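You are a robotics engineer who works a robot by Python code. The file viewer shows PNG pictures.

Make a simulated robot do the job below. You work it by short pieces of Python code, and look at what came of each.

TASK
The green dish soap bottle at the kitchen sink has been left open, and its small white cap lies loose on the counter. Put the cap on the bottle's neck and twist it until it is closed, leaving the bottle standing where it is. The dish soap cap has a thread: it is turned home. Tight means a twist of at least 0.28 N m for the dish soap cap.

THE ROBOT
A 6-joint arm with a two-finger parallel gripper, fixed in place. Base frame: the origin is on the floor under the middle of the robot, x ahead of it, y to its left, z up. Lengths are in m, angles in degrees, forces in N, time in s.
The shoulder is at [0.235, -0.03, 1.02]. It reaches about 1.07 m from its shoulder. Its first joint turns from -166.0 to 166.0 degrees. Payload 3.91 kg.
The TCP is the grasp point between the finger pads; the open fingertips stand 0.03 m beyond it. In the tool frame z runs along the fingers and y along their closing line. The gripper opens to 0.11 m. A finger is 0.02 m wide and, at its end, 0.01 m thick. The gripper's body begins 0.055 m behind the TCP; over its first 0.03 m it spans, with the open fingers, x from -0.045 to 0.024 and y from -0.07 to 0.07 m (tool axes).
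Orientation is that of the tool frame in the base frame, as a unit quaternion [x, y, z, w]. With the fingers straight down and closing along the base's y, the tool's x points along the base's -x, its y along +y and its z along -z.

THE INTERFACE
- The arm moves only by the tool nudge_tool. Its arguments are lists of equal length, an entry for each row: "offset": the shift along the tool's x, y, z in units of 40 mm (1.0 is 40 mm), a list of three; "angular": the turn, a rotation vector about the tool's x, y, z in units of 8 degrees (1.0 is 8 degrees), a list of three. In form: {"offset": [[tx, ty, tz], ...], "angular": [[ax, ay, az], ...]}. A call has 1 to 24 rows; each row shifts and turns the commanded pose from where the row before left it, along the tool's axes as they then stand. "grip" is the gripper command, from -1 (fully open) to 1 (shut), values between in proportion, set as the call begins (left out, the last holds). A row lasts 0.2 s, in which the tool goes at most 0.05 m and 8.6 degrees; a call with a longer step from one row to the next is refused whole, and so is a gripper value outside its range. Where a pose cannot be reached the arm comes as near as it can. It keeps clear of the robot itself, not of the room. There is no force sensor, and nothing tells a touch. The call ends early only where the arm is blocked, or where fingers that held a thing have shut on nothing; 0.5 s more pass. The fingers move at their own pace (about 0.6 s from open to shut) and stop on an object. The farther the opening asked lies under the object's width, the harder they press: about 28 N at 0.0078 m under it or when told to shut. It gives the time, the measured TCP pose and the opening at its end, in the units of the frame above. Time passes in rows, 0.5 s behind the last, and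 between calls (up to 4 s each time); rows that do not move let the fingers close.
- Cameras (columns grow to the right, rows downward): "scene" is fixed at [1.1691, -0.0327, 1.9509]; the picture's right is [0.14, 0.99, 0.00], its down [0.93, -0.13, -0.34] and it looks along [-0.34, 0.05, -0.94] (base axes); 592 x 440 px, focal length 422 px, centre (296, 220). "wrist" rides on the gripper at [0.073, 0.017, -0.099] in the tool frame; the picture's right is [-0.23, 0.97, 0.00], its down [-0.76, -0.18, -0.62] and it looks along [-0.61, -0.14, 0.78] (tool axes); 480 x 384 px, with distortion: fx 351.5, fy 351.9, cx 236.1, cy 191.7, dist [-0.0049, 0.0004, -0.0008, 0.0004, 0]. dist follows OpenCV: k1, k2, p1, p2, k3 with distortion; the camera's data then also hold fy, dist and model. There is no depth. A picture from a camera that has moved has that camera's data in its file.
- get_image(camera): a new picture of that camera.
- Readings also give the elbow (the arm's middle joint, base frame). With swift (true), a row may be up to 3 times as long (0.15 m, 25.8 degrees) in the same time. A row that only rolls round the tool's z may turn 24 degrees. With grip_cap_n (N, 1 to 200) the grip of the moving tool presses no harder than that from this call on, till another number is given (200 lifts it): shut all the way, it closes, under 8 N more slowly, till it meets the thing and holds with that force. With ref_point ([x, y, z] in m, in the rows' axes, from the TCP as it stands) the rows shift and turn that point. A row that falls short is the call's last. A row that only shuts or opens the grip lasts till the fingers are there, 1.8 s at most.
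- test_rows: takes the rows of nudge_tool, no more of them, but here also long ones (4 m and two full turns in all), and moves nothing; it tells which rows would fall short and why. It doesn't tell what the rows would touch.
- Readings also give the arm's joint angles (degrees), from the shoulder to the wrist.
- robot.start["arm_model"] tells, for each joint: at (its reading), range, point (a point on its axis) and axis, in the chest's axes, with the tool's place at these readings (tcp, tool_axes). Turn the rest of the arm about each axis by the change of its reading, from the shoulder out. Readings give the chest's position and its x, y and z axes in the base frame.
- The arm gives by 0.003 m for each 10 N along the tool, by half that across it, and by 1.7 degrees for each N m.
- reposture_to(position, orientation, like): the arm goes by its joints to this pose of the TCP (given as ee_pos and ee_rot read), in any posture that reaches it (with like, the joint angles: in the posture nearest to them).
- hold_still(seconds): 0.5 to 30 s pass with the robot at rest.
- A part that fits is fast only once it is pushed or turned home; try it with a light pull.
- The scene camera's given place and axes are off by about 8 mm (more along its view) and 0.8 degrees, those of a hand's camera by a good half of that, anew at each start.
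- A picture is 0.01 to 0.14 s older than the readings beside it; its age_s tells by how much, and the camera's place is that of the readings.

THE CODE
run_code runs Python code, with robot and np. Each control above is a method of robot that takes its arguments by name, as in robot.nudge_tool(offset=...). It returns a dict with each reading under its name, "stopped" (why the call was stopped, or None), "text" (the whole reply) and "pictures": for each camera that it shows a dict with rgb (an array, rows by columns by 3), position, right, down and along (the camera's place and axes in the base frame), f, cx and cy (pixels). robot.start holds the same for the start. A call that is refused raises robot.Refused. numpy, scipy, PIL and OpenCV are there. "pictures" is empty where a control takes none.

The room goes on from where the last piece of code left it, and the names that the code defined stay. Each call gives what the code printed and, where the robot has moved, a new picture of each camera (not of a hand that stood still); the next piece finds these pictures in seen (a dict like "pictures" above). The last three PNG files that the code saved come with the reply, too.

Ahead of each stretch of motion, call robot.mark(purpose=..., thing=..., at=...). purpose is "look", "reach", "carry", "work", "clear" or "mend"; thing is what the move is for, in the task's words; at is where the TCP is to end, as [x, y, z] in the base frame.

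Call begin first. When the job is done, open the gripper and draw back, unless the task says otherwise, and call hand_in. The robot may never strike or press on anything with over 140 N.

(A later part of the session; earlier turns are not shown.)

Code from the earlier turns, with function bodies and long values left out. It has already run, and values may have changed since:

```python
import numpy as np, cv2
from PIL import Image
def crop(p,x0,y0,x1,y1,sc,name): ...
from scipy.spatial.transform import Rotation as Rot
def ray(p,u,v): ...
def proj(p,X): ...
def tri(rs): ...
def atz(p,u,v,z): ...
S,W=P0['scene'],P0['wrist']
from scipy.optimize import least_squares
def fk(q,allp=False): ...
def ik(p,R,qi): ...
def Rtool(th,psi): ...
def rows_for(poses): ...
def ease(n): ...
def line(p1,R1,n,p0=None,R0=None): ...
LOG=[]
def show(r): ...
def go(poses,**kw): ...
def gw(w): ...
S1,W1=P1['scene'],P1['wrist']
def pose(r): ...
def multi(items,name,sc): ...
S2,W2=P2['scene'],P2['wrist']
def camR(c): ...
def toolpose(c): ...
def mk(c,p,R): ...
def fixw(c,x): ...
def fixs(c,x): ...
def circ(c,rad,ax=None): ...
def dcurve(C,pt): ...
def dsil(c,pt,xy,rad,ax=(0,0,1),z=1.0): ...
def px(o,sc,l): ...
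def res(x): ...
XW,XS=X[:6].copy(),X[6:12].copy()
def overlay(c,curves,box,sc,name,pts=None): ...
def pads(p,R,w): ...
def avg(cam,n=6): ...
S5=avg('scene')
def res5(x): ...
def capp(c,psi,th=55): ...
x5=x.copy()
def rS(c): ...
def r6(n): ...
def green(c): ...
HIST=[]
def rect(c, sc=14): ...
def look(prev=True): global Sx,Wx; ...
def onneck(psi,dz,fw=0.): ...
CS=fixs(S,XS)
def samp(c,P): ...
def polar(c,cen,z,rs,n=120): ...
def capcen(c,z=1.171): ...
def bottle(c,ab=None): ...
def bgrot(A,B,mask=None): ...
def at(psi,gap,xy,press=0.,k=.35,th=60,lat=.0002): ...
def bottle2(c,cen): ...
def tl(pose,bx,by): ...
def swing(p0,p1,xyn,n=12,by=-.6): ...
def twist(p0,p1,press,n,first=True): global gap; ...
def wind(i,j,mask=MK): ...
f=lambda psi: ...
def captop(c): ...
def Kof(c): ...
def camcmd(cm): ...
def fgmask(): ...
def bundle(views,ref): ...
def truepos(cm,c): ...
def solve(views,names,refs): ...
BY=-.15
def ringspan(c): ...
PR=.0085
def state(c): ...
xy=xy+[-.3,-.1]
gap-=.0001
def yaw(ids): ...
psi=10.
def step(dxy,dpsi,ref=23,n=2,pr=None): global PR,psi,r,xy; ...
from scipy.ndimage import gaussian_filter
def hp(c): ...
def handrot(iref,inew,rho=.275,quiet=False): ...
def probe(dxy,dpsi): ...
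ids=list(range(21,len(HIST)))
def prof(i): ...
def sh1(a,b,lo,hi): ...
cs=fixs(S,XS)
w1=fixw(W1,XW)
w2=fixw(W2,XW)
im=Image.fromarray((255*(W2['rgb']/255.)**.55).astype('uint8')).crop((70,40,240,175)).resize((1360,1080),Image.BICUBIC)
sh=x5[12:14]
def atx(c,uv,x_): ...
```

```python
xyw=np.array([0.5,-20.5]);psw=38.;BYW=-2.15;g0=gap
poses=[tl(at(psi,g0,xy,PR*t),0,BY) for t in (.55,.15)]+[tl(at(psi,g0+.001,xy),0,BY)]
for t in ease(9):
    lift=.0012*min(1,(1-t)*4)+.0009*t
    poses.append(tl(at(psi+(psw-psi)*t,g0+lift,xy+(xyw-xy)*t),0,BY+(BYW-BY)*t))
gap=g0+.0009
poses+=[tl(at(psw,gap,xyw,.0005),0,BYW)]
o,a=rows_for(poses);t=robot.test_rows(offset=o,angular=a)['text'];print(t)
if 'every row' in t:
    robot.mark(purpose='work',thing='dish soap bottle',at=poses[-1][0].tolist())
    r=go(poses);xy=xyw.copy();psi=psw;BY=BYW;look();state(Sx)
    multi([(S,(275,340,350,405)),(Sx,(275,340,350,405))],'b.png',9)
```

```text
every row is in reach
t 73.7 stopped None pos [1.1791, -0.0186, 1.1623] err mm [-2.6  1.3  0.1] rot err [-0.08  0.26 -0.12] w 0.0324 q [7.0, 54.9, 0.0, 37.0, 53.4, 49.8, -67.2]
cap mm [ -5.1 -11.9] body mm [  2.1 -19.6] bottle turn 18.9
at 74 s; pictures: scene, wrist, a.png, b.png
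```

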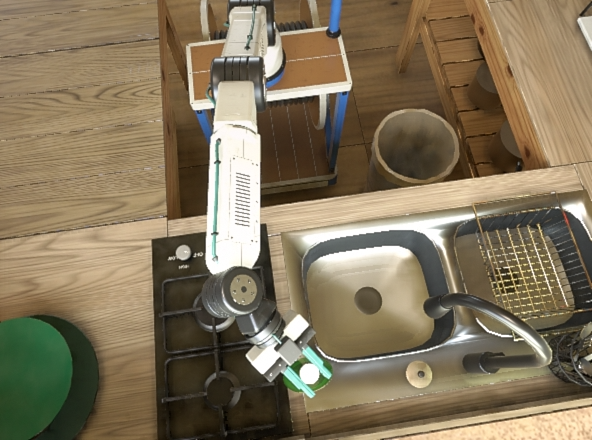

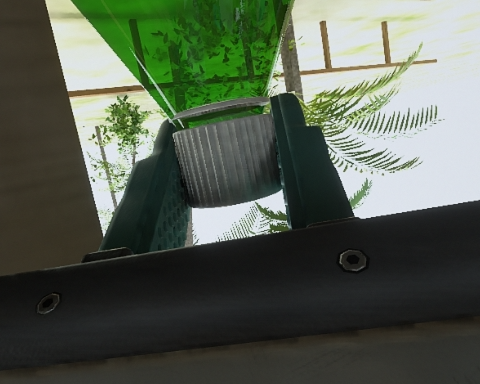

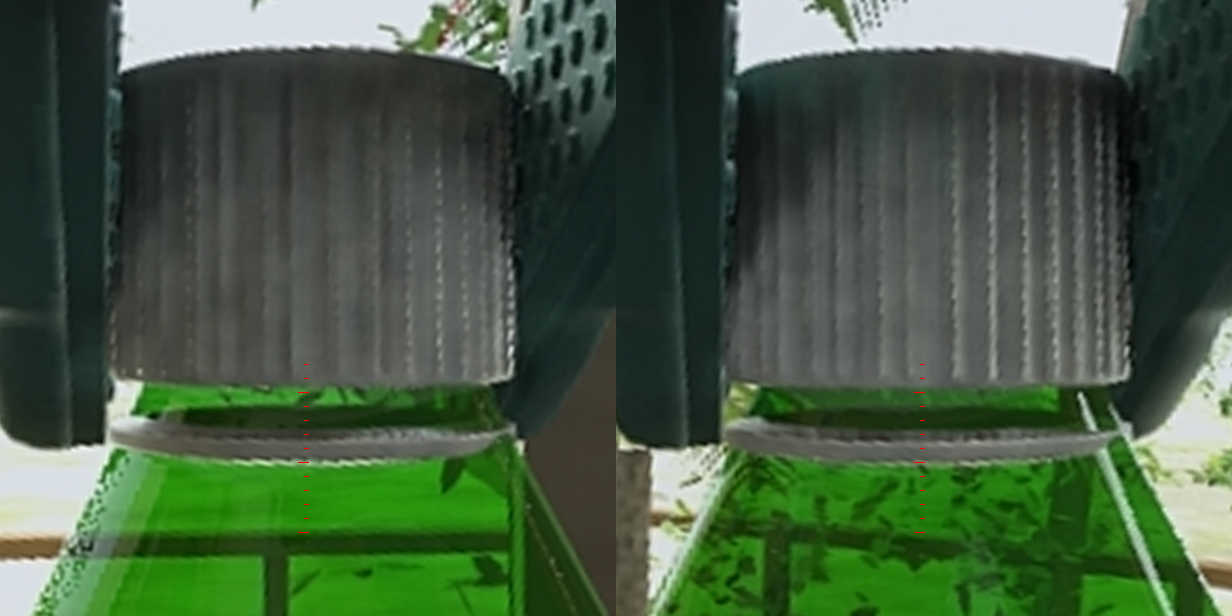

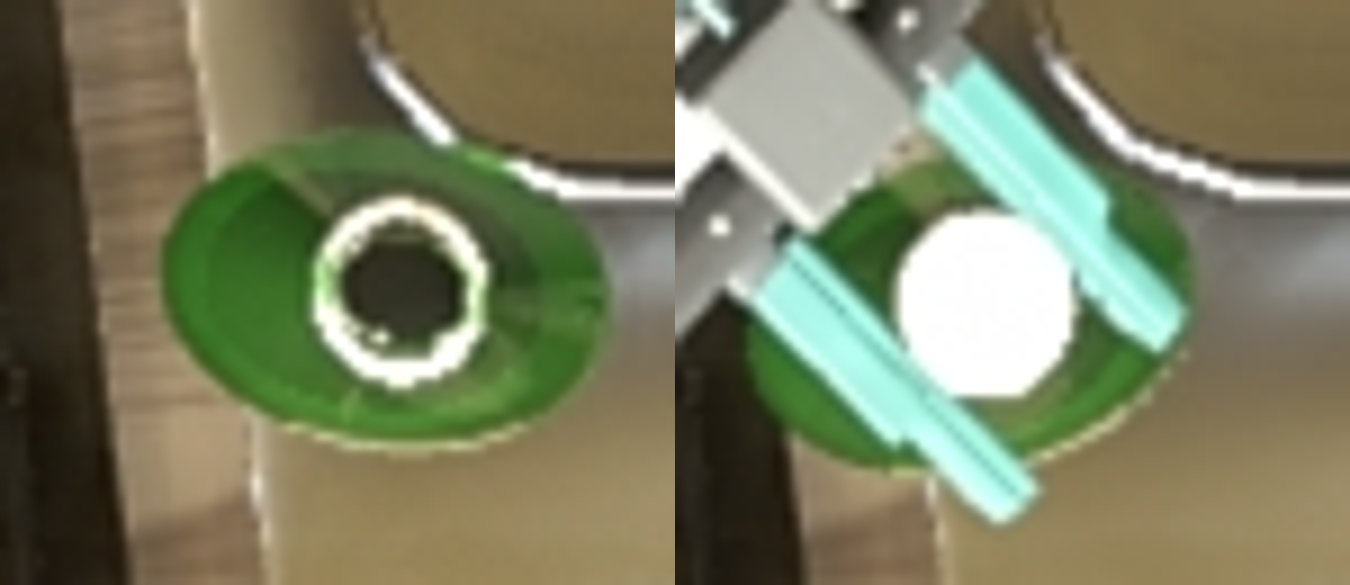

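```python
def capcen(c,z=1.171):
    a=gaussian_filter((c['rgb'].min(2)>235).astype(float),5)[350:395,295:335];v,u=np.unravel_index(a.argmax(),a.shape)
    cen=atz(CS,u+295.5-x5[12],v+350.5-x5[13],z)[:2]
    for it in range(3):
        rs=np.arange(.011,.024,.0001);A,P,I=polar(c,cen,z,rs);E=[]
        for i in range(len(A)):
            out=I[i,np.searchsorted(rs,.0205)]
            if out[2]>140: continue
            j=np.argmax(I[i,:,0]<(255+out[0])/2);E.append(P[i,j,:2])
        E=np.array(E);cen=least_squares(lambda v:(np.linalg.norm(E-v,axis=1)-.0172)*1000,cen,loss='soft_l1',f_scale=.3,x_scale=.001).x
    return cen
state(Sx);PR=.0065;iw=len(HIST)-1
robot.mark(purpose='work',thing='dish soap cap',at=at(30,gap,xy)[0].tolist())
poses=[tl(at(psi,gap,xy,PR*t),0,BY) for t in (.4,.8,1)]+[tl(at(psi-8*t,gap,xy,PR),0,BY) for t in ease(6)]
r=go(poses);psi-=8;look();state(Sx);handrot(iw,len(HIST)-1)
def jl(k=3):
    for c,rr in LOG[-k:]:
        p,R=fk(rr['joint angles']);print(((p-c['p'])*1000).round(1),np.degrees(Rot.from_matrix(R@c['R'].T).as_rotvec()).round(2))
    A,B=prof(-2),prof(-1);print('ribs px',sh1(A[0],B[0],180,300),sh1(A[0],B[0],300,450),'axial px',sh1(A[1],B[1],360,410))
    multi([(HIST[-2][1],(275,340,350,405)),(Sx,(275,340,350,405))],'b.png',9)
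jl(2)
```

```text
cap mm [ -0.9 -19.1] body mm [  2.1 -19.8] bottle turn 18.9
t 76.0 stopped None pos [1.1801, -0.0195, 1.1621] err mm [-3.5 -0.6  5.9] rot err [-0.06  0.51 -0.17] w 0.0324 q [5.6, 51.0, 0.0, 44.3, 51.0, 40.6, -62.7]
cap mm [ -0.4 -19.6] body mm [  1.5 -20.8] bottle turn 11.3
hand turn beyond commanded 30 -> 31 [-0.044  0.222  0.079] 12476 0.0171
[-2.1  0.4  0. ] [ 0.02  0.22 -0.13]
[-3.   0.2  5.2] [-0.    0.47  0.01]
ribs px 1.5 1.4 axial px 0.1
at 76 s; pictures: scene, wrist, a.png, b.png
```

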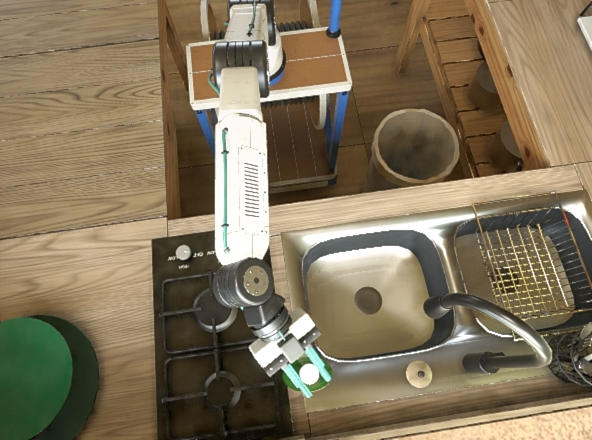

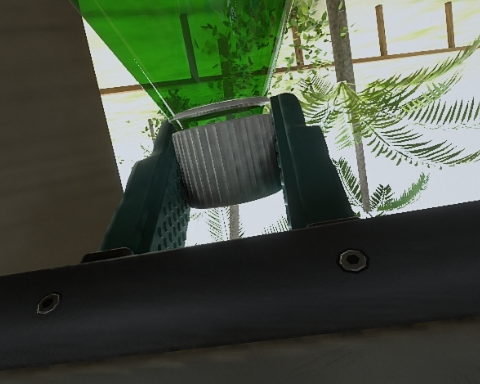

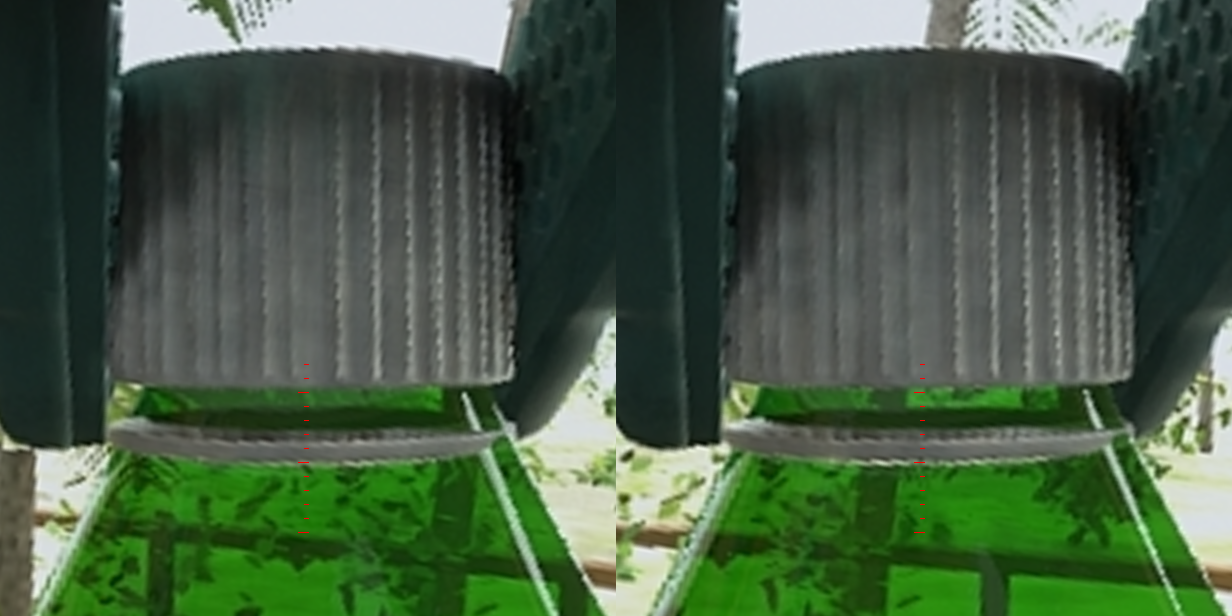

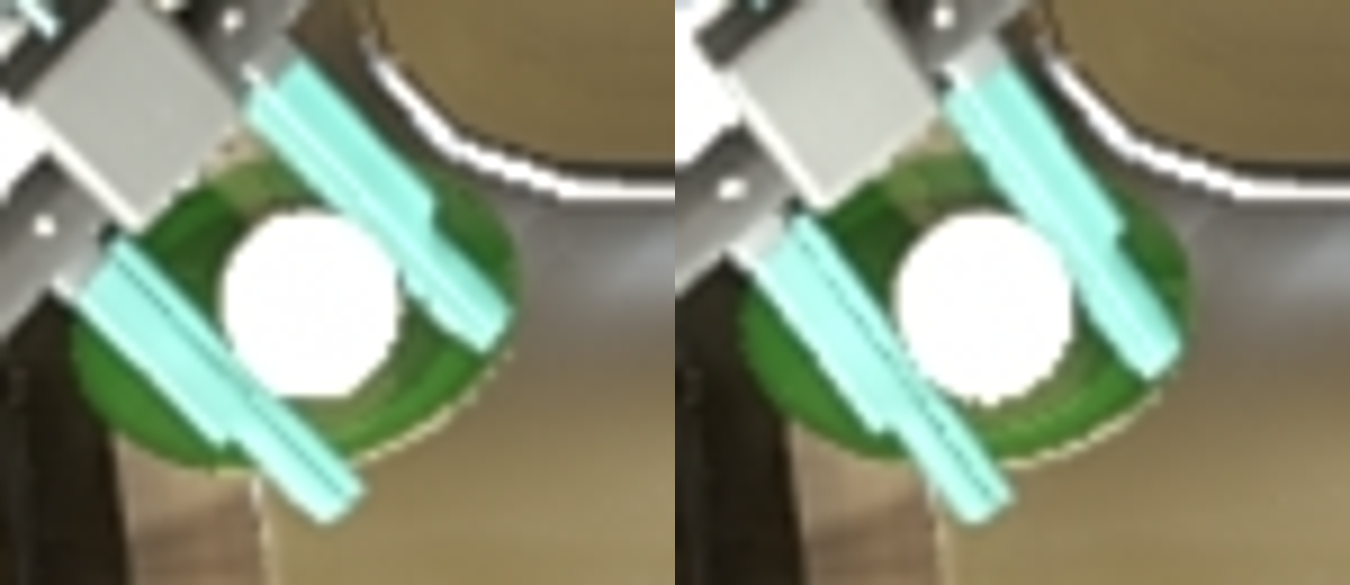

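```python
def supp(beta,n,a=47,b=30):
    u=np.array([np.cos(np.radians(beta)),np.sin(np.radians(beta))]);v=np.array([-u[1],u[0]]);n=np.array(n,float)
    return (a*a*(u@n)*u+b*b*(v@n)*v)/np.hypot(a*(u@n),b*(v@n))
cr=lambda a,b:a[0]*b[1]-a[1]*b[0]
def cap_tau(beta,L,fh,N,mu,h=265):
    L=np.array(L,float);P=supp(beta,L);Q=supp(beta,(0,-1));best=-1
    for rad in (1,.8,.6):
      for an in np.radians(np.arange(0,360,2)):
        G=rad*mu*N*np.array([np.cos(an),np.sin(an)]);Wl=-(G+np.array(fh)+N*(P-L)/h)
        if Wl[1]>0 and abs(Wl[0])<=mu*Wl[1]: best=max(best,(cr(P,G-N*L/h)+cr(Q,Wl))/1000)
    return best
for mu in (.12,.15,.2,.3):
    print('mu',mu,'last twist',round(cap_tau(90,(-7,1.5),(.8,.5),37,mu),2),'flat 31 N',round(mu*31*.038,2))
    for beta in (88,100,115,125,135,145):
        print('  ',beta,[round(cap_tau(beta,7*np.array([np.cos(np.radians(d)),np.sin(np.radians(d))]),(0,-1.5),47,mu),2) for d in (180,195,210,225,240,255)])
```

```text
mu 0.12 last twist 0.08 flat 31 N 0.14
   88 [np.float64(0.16), np.float64(0.24), np.float64(0.25), np.float64(0.2), np.float64(0.13), np.float64(0.06)]
   100 [np.float64(0.13), np.float64(0.25), np.float64(0.29), np.float64(0.23), np.float64(0.15), np.float64(0.08)]
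   115 [np.float64(0.06), np.float64(0.22), np.float64(0.33), np.float64(0.3), np.float64(0.19), np.float64(0.1)]
   125 [np.float64(-0.01), np.float64(0.15), np.float64(0.32), np.float64(0.34), np.float64(0.23), np.float64(0.11)]
   135 [-1, np.float64(0.05), np.float64(0.26), np.float64(0.36), np.float64(0.27), np.float64(0.14)]
   145 [-1, -1, np.float64(0.19), np.float64(0.34), np.float64(0.31), np.float64(0.16)]
mu 0.15 last twist 0.13 flat 31 N 0.18
   88 [np.float64(0.25), np.float64(0.3), np.float64(0.29), np.float64(0.22), np.float64(0.15), np.float64(0.07)]
   100 [np.float64(0.23), np.float64(0.33), np.float64(0.34), np.float64(0.27), np.float64(0.17), np.float64(0.08)]
   115 [np.float64(0.19), np.float64(0.32), np.float64(0.39), np.float64(0.34), np.float64(0.22), np.float64(0.11)]
   125 [np.float64(0.17), np.float64(0.29), np.float64(0.4), np.float64(0.39), np.float64(0.26), np.float64(0.13)]
   135 [np.float64(0.13), np.float64(0.25), np.float64(0.39), np.float64(0.43), np.float64(0.31), np.float64(0.15)]
   145 [np.float64(0.13), np.float64(0.21), np.float64(0.35), np.float64(0.43), np.float64(0.35), np.float64(0.18)]
mu 0.2 last twist 0.22 flat 31 N 0.24
   88 [np.float64(0.37), np.float64(0.41), np.float64(0.35), np.float64(0.27), np.float64(0.17), np.float64(0.08)]
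   100 [np.float64(0.37), np.float64(0.46), np.float64(0.42), np.float64(0.32), np.float64(0.2), np.float64(0.1)]
   115 [np.float64(0.39), np.float64(0.47), np.float64(0.51), np.float64(0.41), np.float64(0.25), np.float64(0.12)]
   125 [np.float64(0.39), np.float64(0.49), np.float64(0.55), np.float64(0.48), np.float64(0.3), np.float64(0.14)]
   135 [np.float64(0.4), np.float64(0.47), np.float64(0.56), np.float64(0.54), np.float64(0.37), np.float64(0.17)]
   145 [np.float64(0.41), np.float64(0.47), np.float64(0.56), np.float64(0.56), np.float64(0.43), np.float64(0.21)]
mu 0.3 last twist 0.43 flat 31 N 0.35
   88 [np.float64(0.62), np.float64(0.6), np.float64(0.49), np.float64(0.35), np.float64(0.22), np.float64(0.11)]
   100 [np.float64(0.69), np.float64(0.7), np.float64(0.59), np.float64(0.42), np.float64(0.25), np.float64(0.12)]
   115 [np.float64(0.75), np.float64(0.8), np.float64(0.74), np.float64(0.54), np.float64(0.33), np.float64(0.15)]
   125 [np.float64(0.81), np.float64(0.85), np.float64(0.83), np.float64(0.65), np.float64(0.4), np.float64(0.18)]
   135 [np.float64(0.82), np.float64(0.9), np.float64(0.9), np.float64(0.76), np.float64(0.48), np.float64(0.22)]
   145 [np.float64(0.89), np.float64(0.93), np.float64(0.93), np.float64(0.83), np.float64(0.57), np.float64(0.27)]
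at 76 s; pictures: none, as the robot has not moved
```

```python
x0_,B0=xy.copy(),BY;xy=xy+[0,-4.5];BX=.35;BY=-1.8;P0_=PR;PR=.0085
poses=[tl(at(psi,gap+.0002*t,x0_+(xy-x0_)*t,P0_+(PR-P0_)*t),BX*t,B0+(BY-B0)*t) for t in (.4,.8,1)];gap+=.0002
poses+=[tl(at(psi-7*t,gap,xy,PR),BX,BY) for t in ease(6)]
r=go(poses);psi-=7;look();state(Sx);handrot(len(HIST)-2,len(HIST)-1);jl(2)
```

```text
t 78.1 stopped None pos [1.1807, -0.0226, 1.1608] err mm [-3.6  0.8  6.4] rot err [ 0.16 -0.44  0.22] w 0.0325 q [4.6, 48.7, 0.0, 49.0, 49.0, 32.9, -58.0]
cap mm [  0.8 -21.7] body mm [  3.9 -22.8] bottle turn 5.1
hand turn beyond commanded 31 -> 32 [ 0.119 -0.987  0.197] 16486 0.0208
[-3.   0.2  5.2] [-0.    0.47  0.01]
[-2.3  1.4  5.7] [ 0.26 -0.39  0.15]
ribs px 0.8 0.6 axial px -1.4
at 78 s; pictures: scene, wrist, a.png, b.png
```

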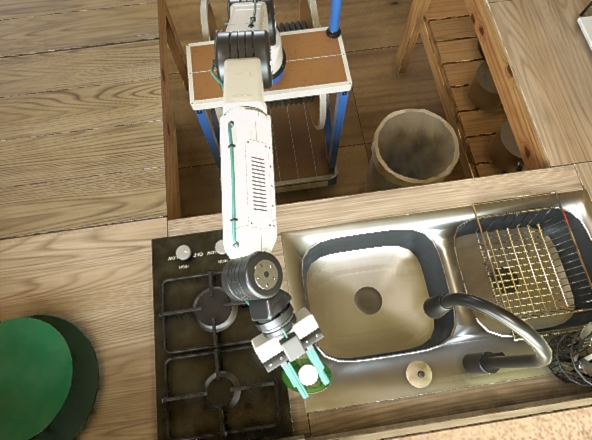

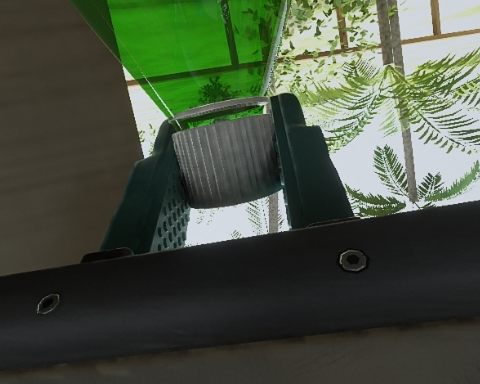

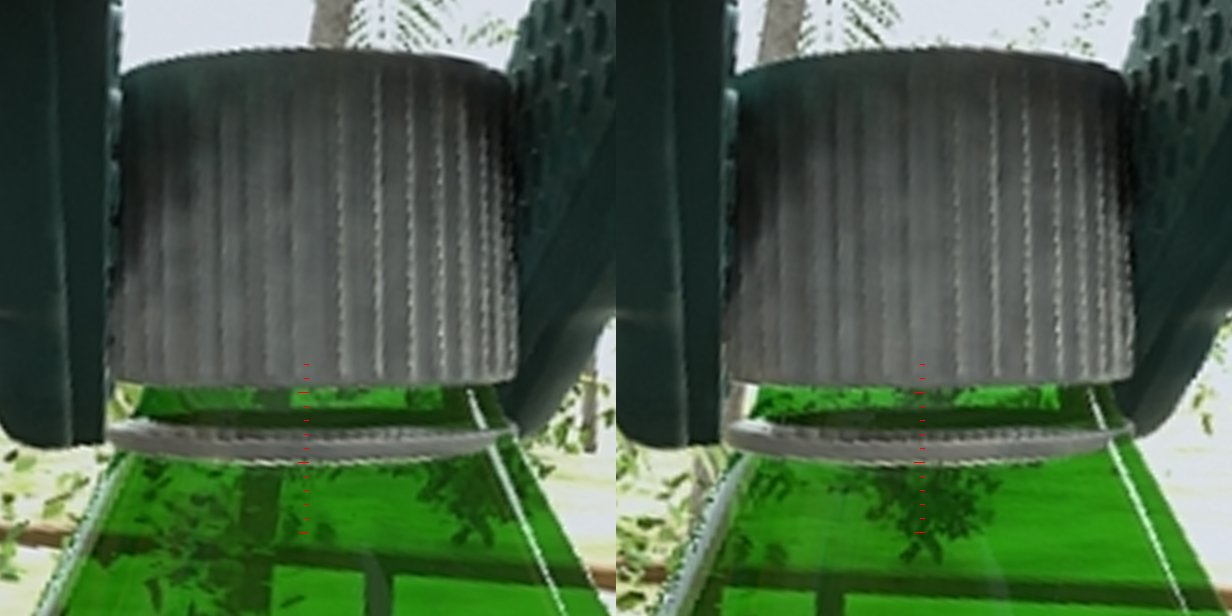

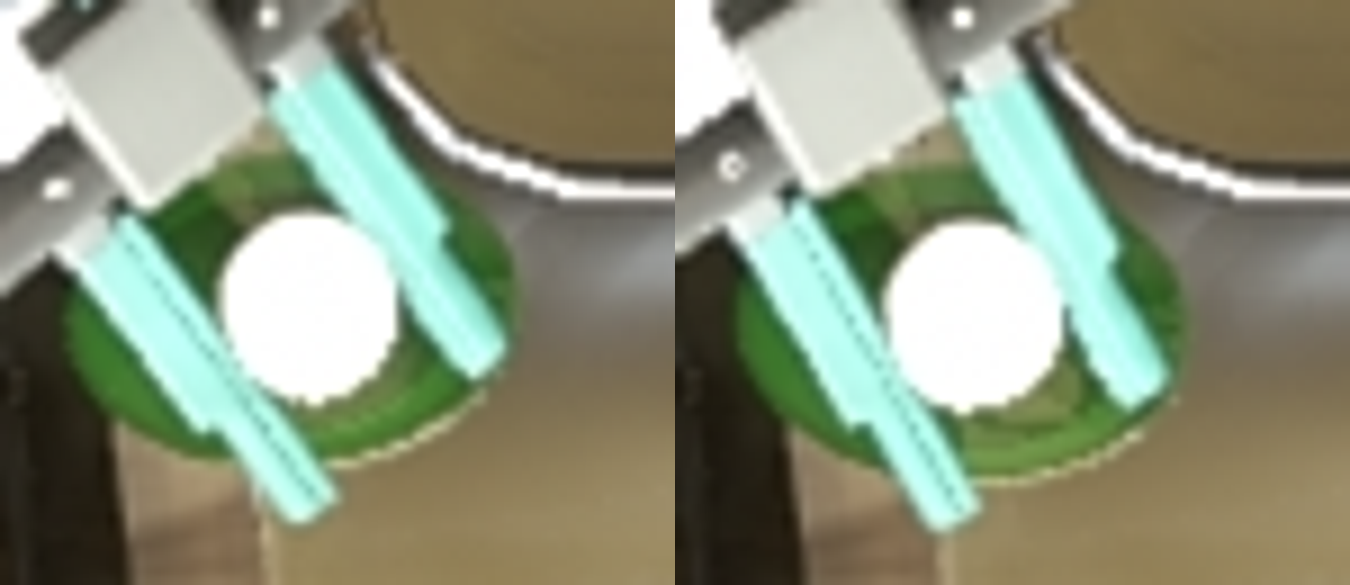

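```python
def topview(c,z,sc=5):
    yy,xx=np.meshgrid(np.arange(-85,55,1/sc),np.arange(-45,55,1/sc))
    P=np.stack([x5[7]+xx/1000,x5[8]+yy/1000,np.full(xx.shape,z)],-1)
    uv=(proj(CS,P.reshape(-1,3))+x5[12:14]-.5).reshape(*xx.shape,2).astype('float32')
    im=cv2.remap(c['rgb'],uv[...,0],uv[...,1],cv2.INTER_CUBIC).astype(float)
    im=np.clip((im-20)*2,0,255).astype('uint8')
    for k in range(-80,55,10): cv2.line(im,((k+85)*sc,0),((k+85)*sc,14 if k==0 else 7),(255,0,0),1)
    for k in range(-40,55,10): cv2.line(im,(0,(k+45)*sc),(14 if k==0 else 7,(k+45)*sc),(255,0,0),1)
    return im
Image.fromarray(np.vstack([np.hstack([topview(S5,.951),topview(HIST[30][1],.951)]),np.hstack([topview(HIST[31][1],.951),topview(HIST[32][1],.951)])])).save('a.png')
def edges(i):
    a=HIST[i][2]['rgb'].astype(float);g=(a[...,1]-a[...,0])/(a[...,1]+10);o=[]
    for v0 in (2,40,75):
        p=g[v0:v0+8];L=[np.argmax(row[80:200]>.3)+80 for row in p];R_=[310-np.argmax(row[310:200:-1]>.45) for row in p];o+=[np.mean(L),np.mean(R_)]
    return np.round(o,1)
for i in range(20,33): print(i,edges(i))
multi([(HIST[i][2],(90,0,320,130)) for i in (30,31,32)],'b.png',2)
```

```text
20 [ 81.8 278.6 114.5 269.4 141.  260.4]
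21 [ 80.8 280.4 110.  271.1 137.9 262.4]
22 [ 80.4 280.2 109.4 271.8 137.6 262.4]
23 [ 81.1 279.1 110.9 276.8 137.2 260.1]
24 [ 81.2 276.5 110.8 276.1 138.  260.6]
25 [ 81.4 279.6 111.1 275.  138.4 260.2]
26 [ 81.1 280.1 110.8 277.1 138.1 263.5]
27 [ 80.8 284.6 110.4 273.  137.8 261.8]
28 [ 80.5 285.5 110.1 274.5 137.5 259.6]
29 [ 81.1 284.8 110.5 273.2 138.  258.2]
30 [ 80.  282.9 108.1 276.2 137.2 266.6]
31 [ 80.  283.  106.  273.8 135.8 264.8]
32 [ 80.  278.9 107.8 270.  135.6 262. ]
at 78 s; pictures: a.png, b.png
```

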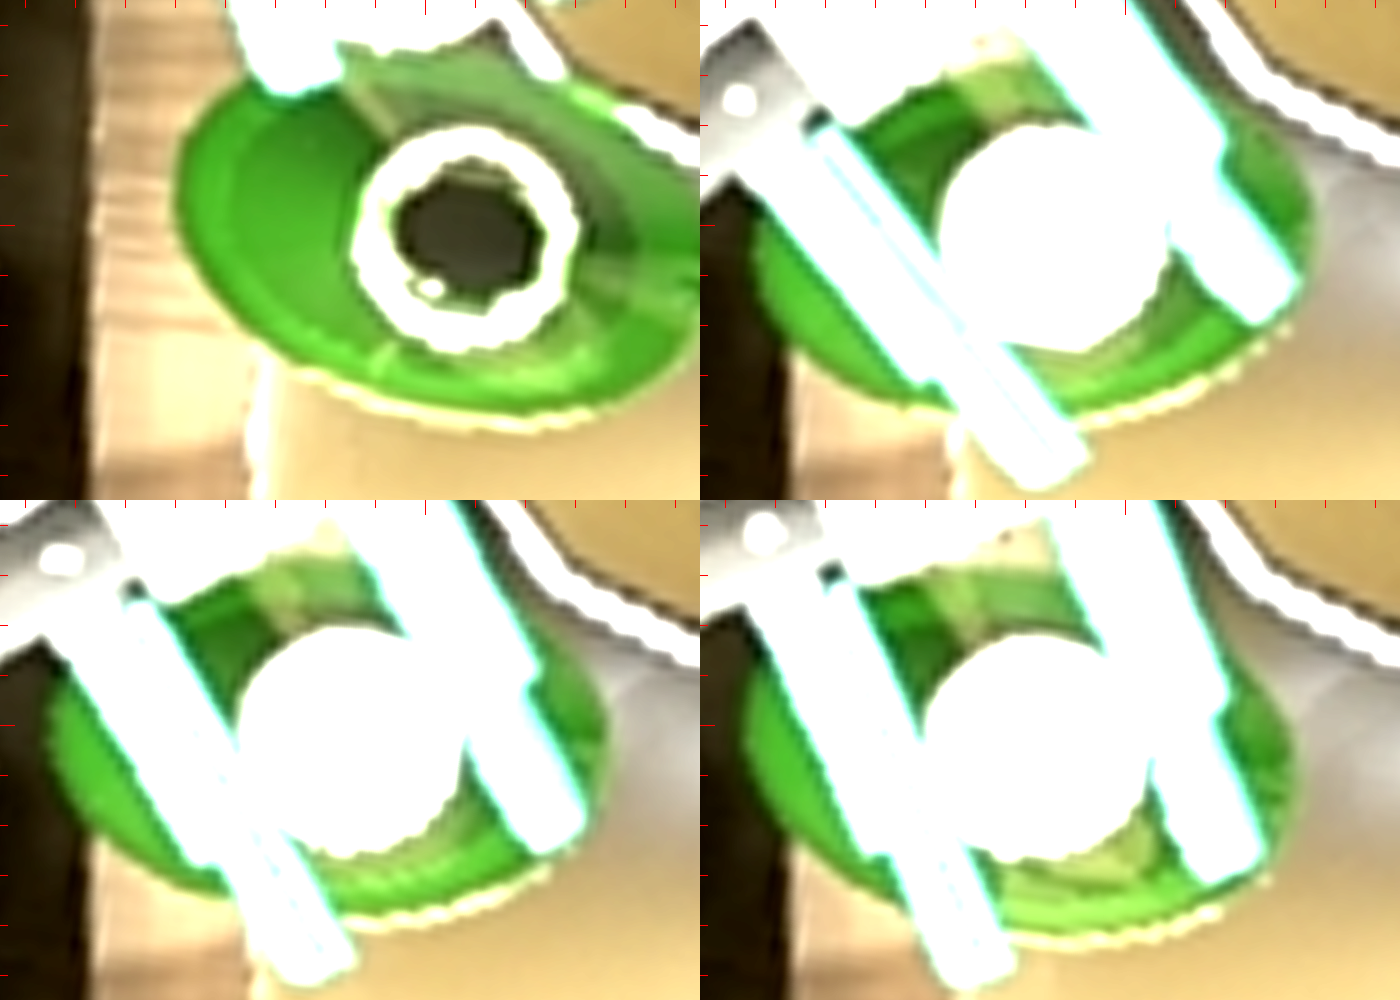

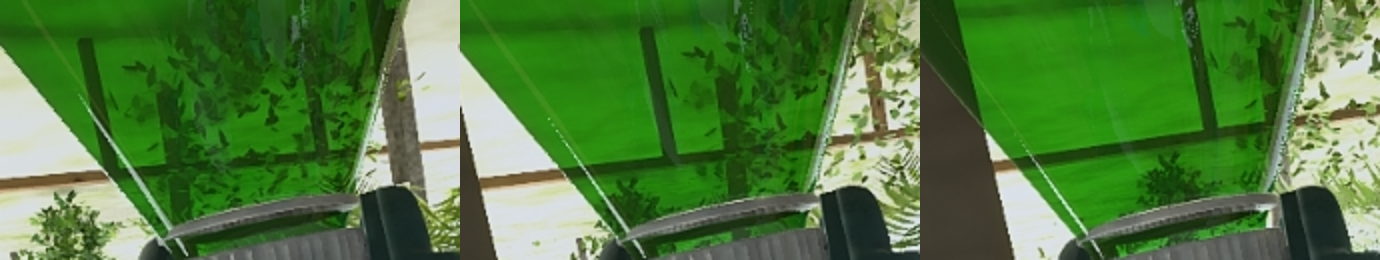

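```python
x0_,B0,X0,ps0,g0=xy.copy(),BY,BX,psi,gap
xy=np.array([0.5,-28.]);BX=0;BY=-2.15;psi=41.
poses=[tl(at(ps0,g0,x0_,PR*t),X0,B0) for t in (.55,.15)]
poses+=[tl(at(ps0+(psi-ps0)*t,g0+.0008,x0_+(xy-x0_)*t),X0*(1-t),B0+(BY-B0)*t) for t in ease(7)]
robot.mark(purpose='work',thing='dish soap bottle',at=poses[-1][0].tolist())
r=go(poses);PR=0;look();state(Sx);handrot(30,len(HIST)-1);jl(2)
```

```text
t 80.3 stopped None pos [1.1796, -0.0271, 1.1645] err mm [-2.   0.4  0.8] rot err [0.26 0.13 0.12] w 0.0324 q [8.0, 57.6, 0.0, 31.7, 53.7, 54.7, -67.7]
cap mm [ -1.2 -26.6] body mm [  2.4 -27.7] bottle turn 22.0
hand turn beyond commanded 30 -> 33 [ 0.207 -0.001  0.111] 14562 0.0159
[-2.3  1.4  5.7] [ 0.26 -0.39  0.15]
[-2.1  0.8  0.2] [0.16 0.21 0.05]
ribs px -1.1 -0.5 axial px 1.5
at 80 s; pictures: scene, wrist, a.png, b.png
```

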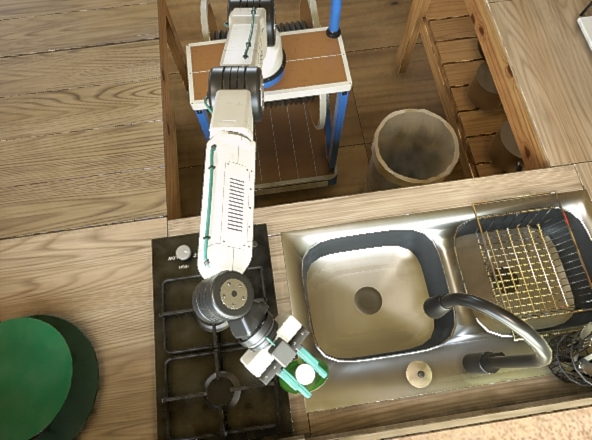

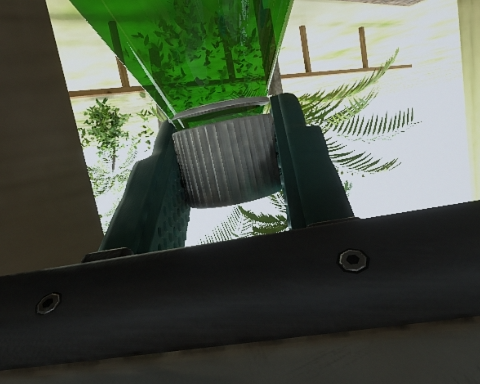

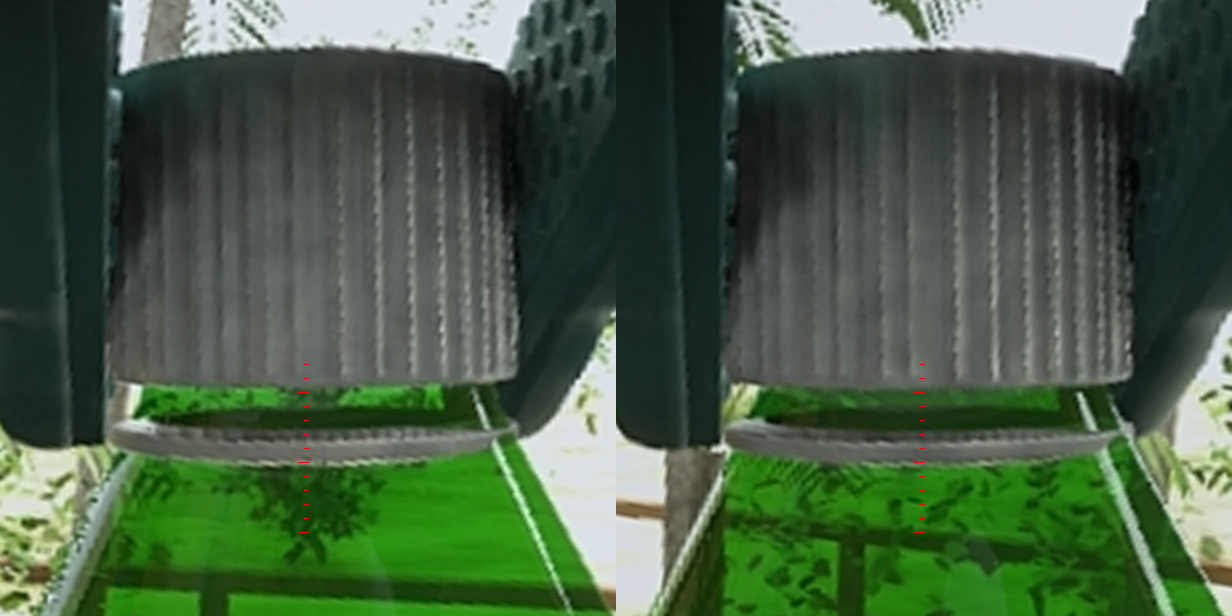

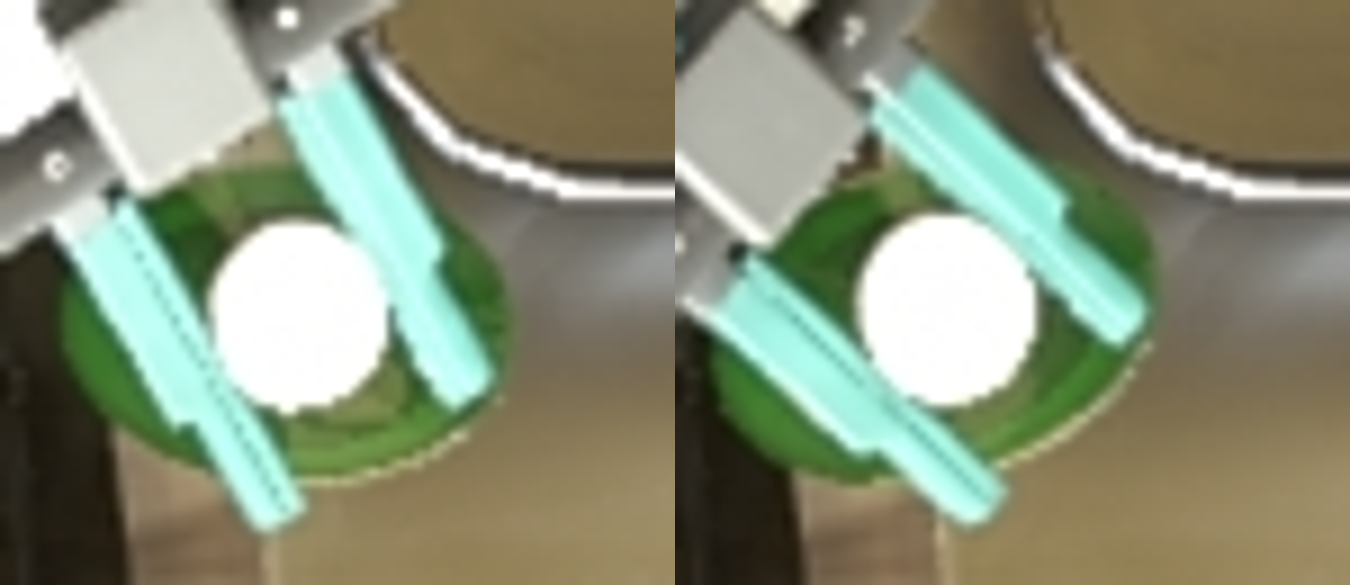

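```python
def feed(d):
    global xy,r
    x0_=xy.copy();xy=xy+np.array(d);r=go([tl(at(psi,gap+.0008,x0_+(xy-x0_)*t),BX,BY) for t in ease(3)]);look();state(Sx);t=handrot(len(HIST)-2,len(HIST)-1);jl(1);return t
t=feed((0,-6))
```

```text
t 81.3 stopped None pos [1.18, -0.0328, 1.1651] err mm [-1.6  0.7  1.4] rot err [0.31 0.15 0.02] w 0.0324 q [8.4, 58.0, 0.0, 30.8, 53.8, 55.2, -67.6]
cap mm [ -0.9 -32.4] body mm [  3.  -33.4] bottle turn 22.3
hand turn beyond commanded 33 -> 34 [ 0.083 -0.073 -0.036] 16515 0.0122
[-1.7  1.2  1.9] [0.29 0.05 0.  ]
ribs px -0.1 -0.1 axial px -0.0
at 81 s; pictures: scene, wrist, a.png, b.png
```

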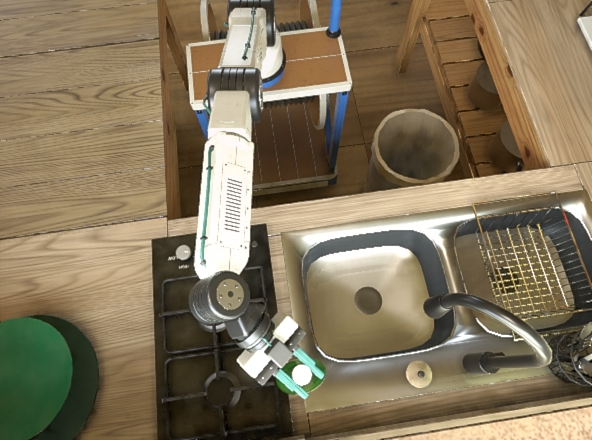

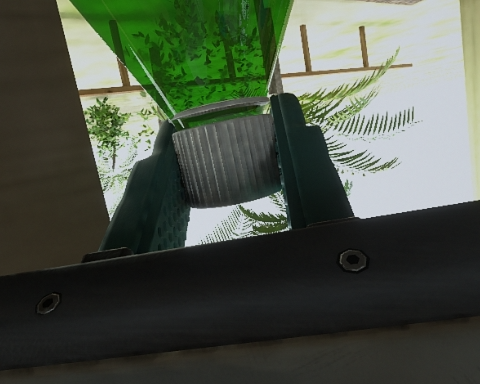

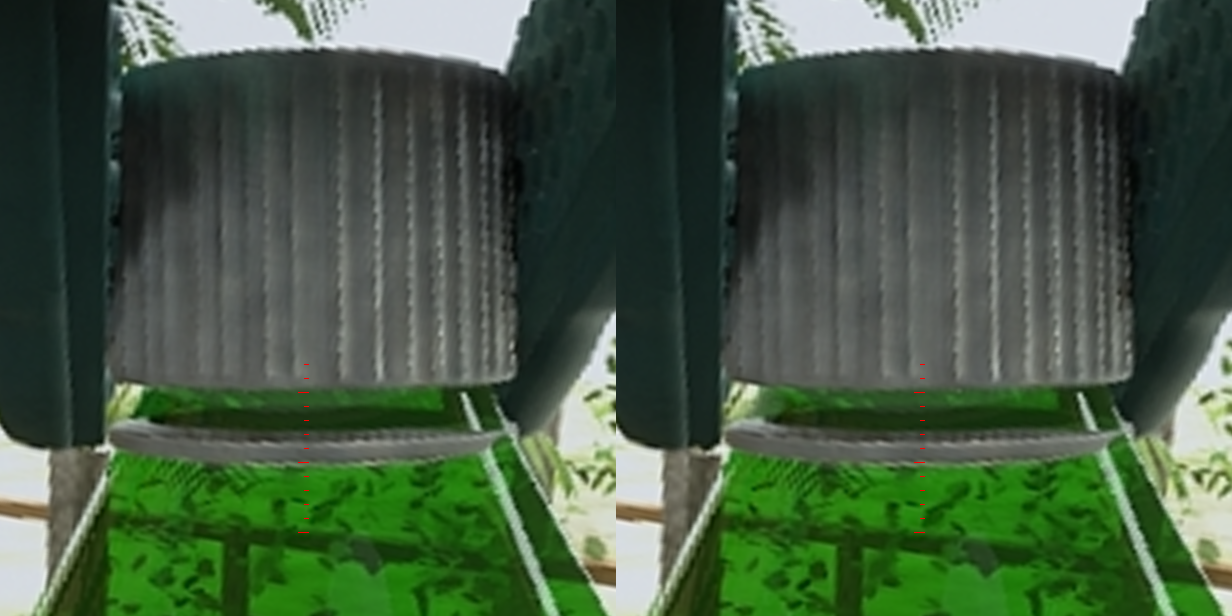

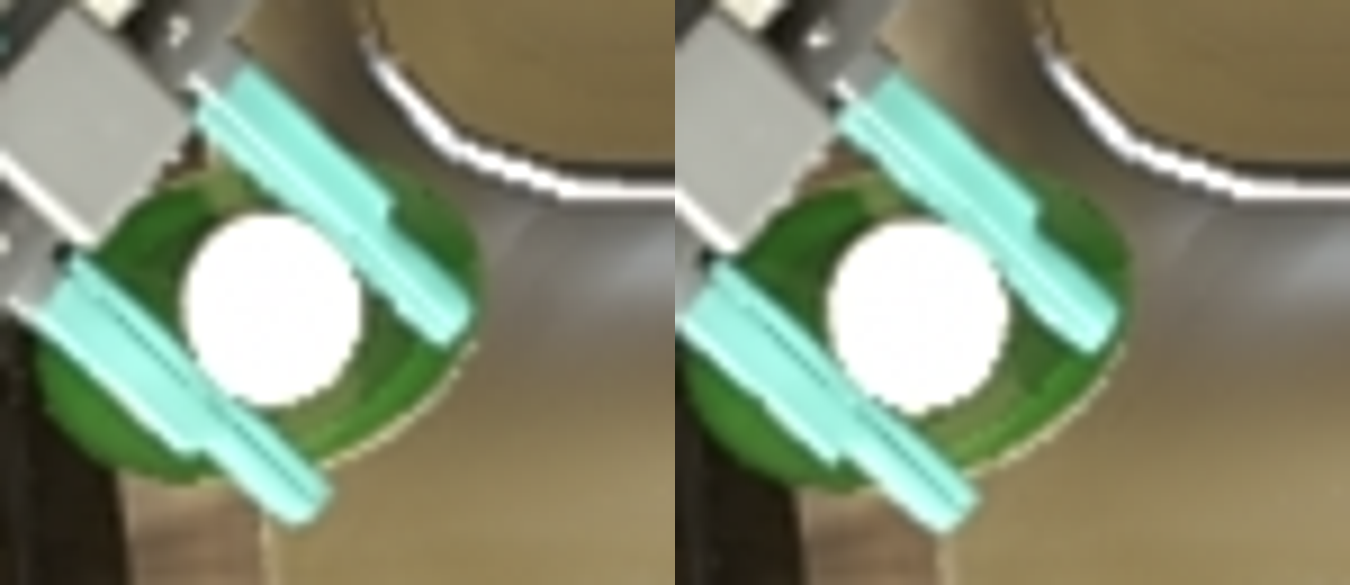

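```python
def cap_tau2(P,Q,L,fh,N,mu,h=265):
    P,Q,L=map(lambda v:np.array(v,float),(P,Q,L));best=-1
    for rad in (1,.8,.6):
      for an in np.radians(np.arange(0,360,2)):
        G=rad*mu*N*np.array([np.cos(an),np.sin(an)]);Wl=-(G+np.array(fh)+N*(P-L)/h)
        if Wl[1]>0 and abs(Wl[0])<=mu*Wl[1]: best=max(best,(cr(P,G-N*L/h)+cr(Q,Wl))/1000)
    return round(float(best),2)
for mu in (.08,.12,.15,.2): print(mu,cap_tau2((-19,-26.5),supp(99,(0,-1)),(-8,5),(0,-1.5),47,mu),cap_tau2((-20,-22),supp(125,(0,-1)),(-8,5),(0,-1.5),47,mu))
x0_,g0=xy.copy(),gap+.0008;xy=np.array([.5,-38.]);BX=-1.5;gap=.0062
r=go([tl(at(psi,g0+(gap+.0008-g0)*t,x0_+(xy-x0_)*t),BX*t,BY) for t in ease(5)]);look();state(Sx);t=handrot(len(HIST)-2,len(HIST)-1);jl(1)
multi([(S,(255,330,340,435)),(Sx,(255,330,340,435))],'b.png',8)
```

```text
0.08 0.24 0.32
0.12 0.3 0.41
0.15 0.34 0.47
0.2 0.42 0.57
t 82.6 stopped None pos [1.1799, -0.0368, 1.1676] err mm [-1.7  0.7  1.4] rot err [0.6  0.31 0.04] w 0.0325 q [8.6, 58.6, 0.0, 29.1, 52.1, 56.1, -66.6]
cap mm [ -0.5 -36.5] body mm [  3.4 -38.7] bottle turn 22.6
hand turn beyond commanded 34 -> 35 [0.377 0.186 0.079] 15190 0.0147
[-1.6  0.3  0.7] [0.67 0.32 0.01]
ribs px -0.8 -1.0 axial px 0.7
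at 83 s; pictures: scene, wrist, a.png, b.png
```

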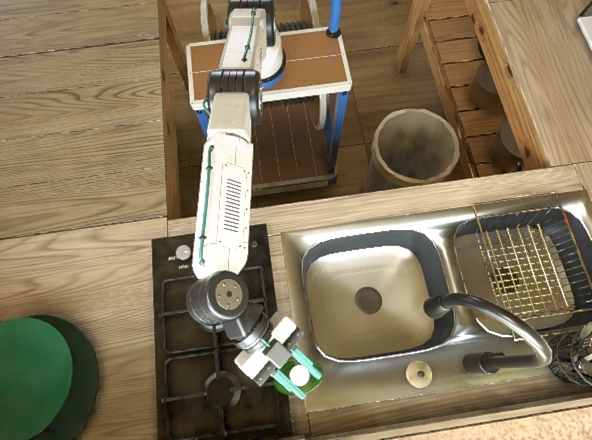

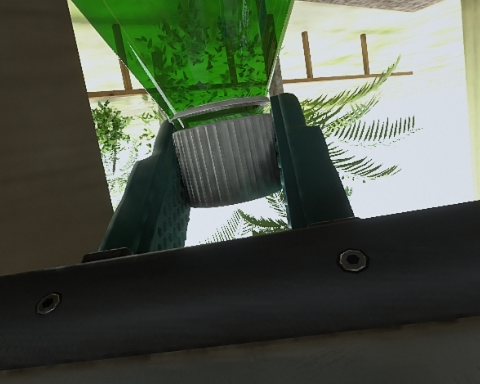

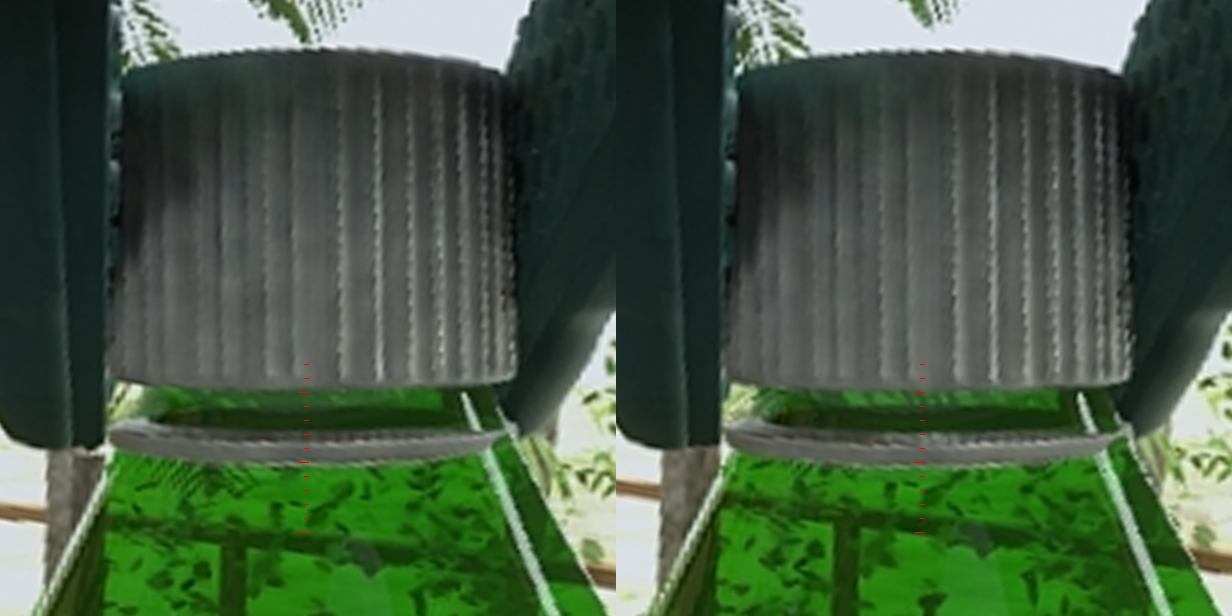

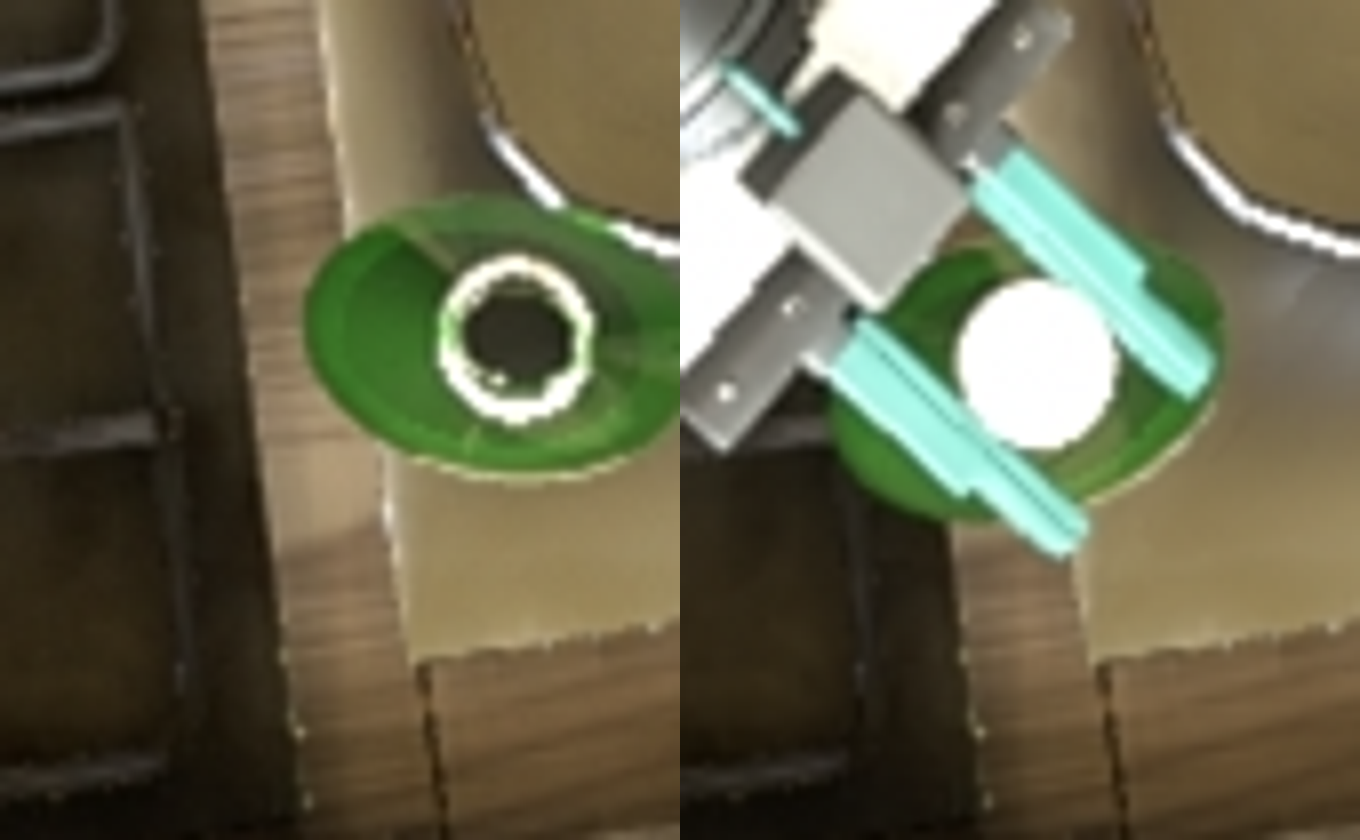

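```python
gap=.0092;PR=.0085
poses=[tl(at(psi,gap,xy,PR*t),BX,BY) for t in (.55,.85,1)]+[tl(at(psi-7*t,gap,xy,PR),BX,BY) for t in ease(6)]
robot.mark(purpose='work',thing='dish soap cap',at=poses[-1][0].tolist())
r=go(poses);psi-=7;look();state(Sx);handrot(len(HIST)-2,len(HIST)-1);jl(2)
multi([(HIST[-2][1],(255,330,340,435)),(Sx,(255,330,340,435))],'b.png',8)
```

```text
t 84.8 stopped None pos [1.18, -0.0352, 1.1638] err mm [-4.1  0.7  3.9] rot err [ 0.27 -0.16 -0.02] w 0.0325 q [7.3, 53.4, 0.0, 39.4, 51.6, 46.0, -65.8]
cap mm [  0.5 -35.5] body mm [  5.8 -38. ] bottle turn 15.8
hand turn beyond commanded 35 -> 36 [-0.44  -0.552 -0.044] 11161 0.0173
[-1.6  0.3  0.7] [0.67 0.32 0.01]
[-2.4  1.   4.6] [ 0.3  -0.2  -0.01]
ribs px -0.3 -0.5 axial px 0.5
at 85 s; pictures: scene, wrist, a.png, b.png
```

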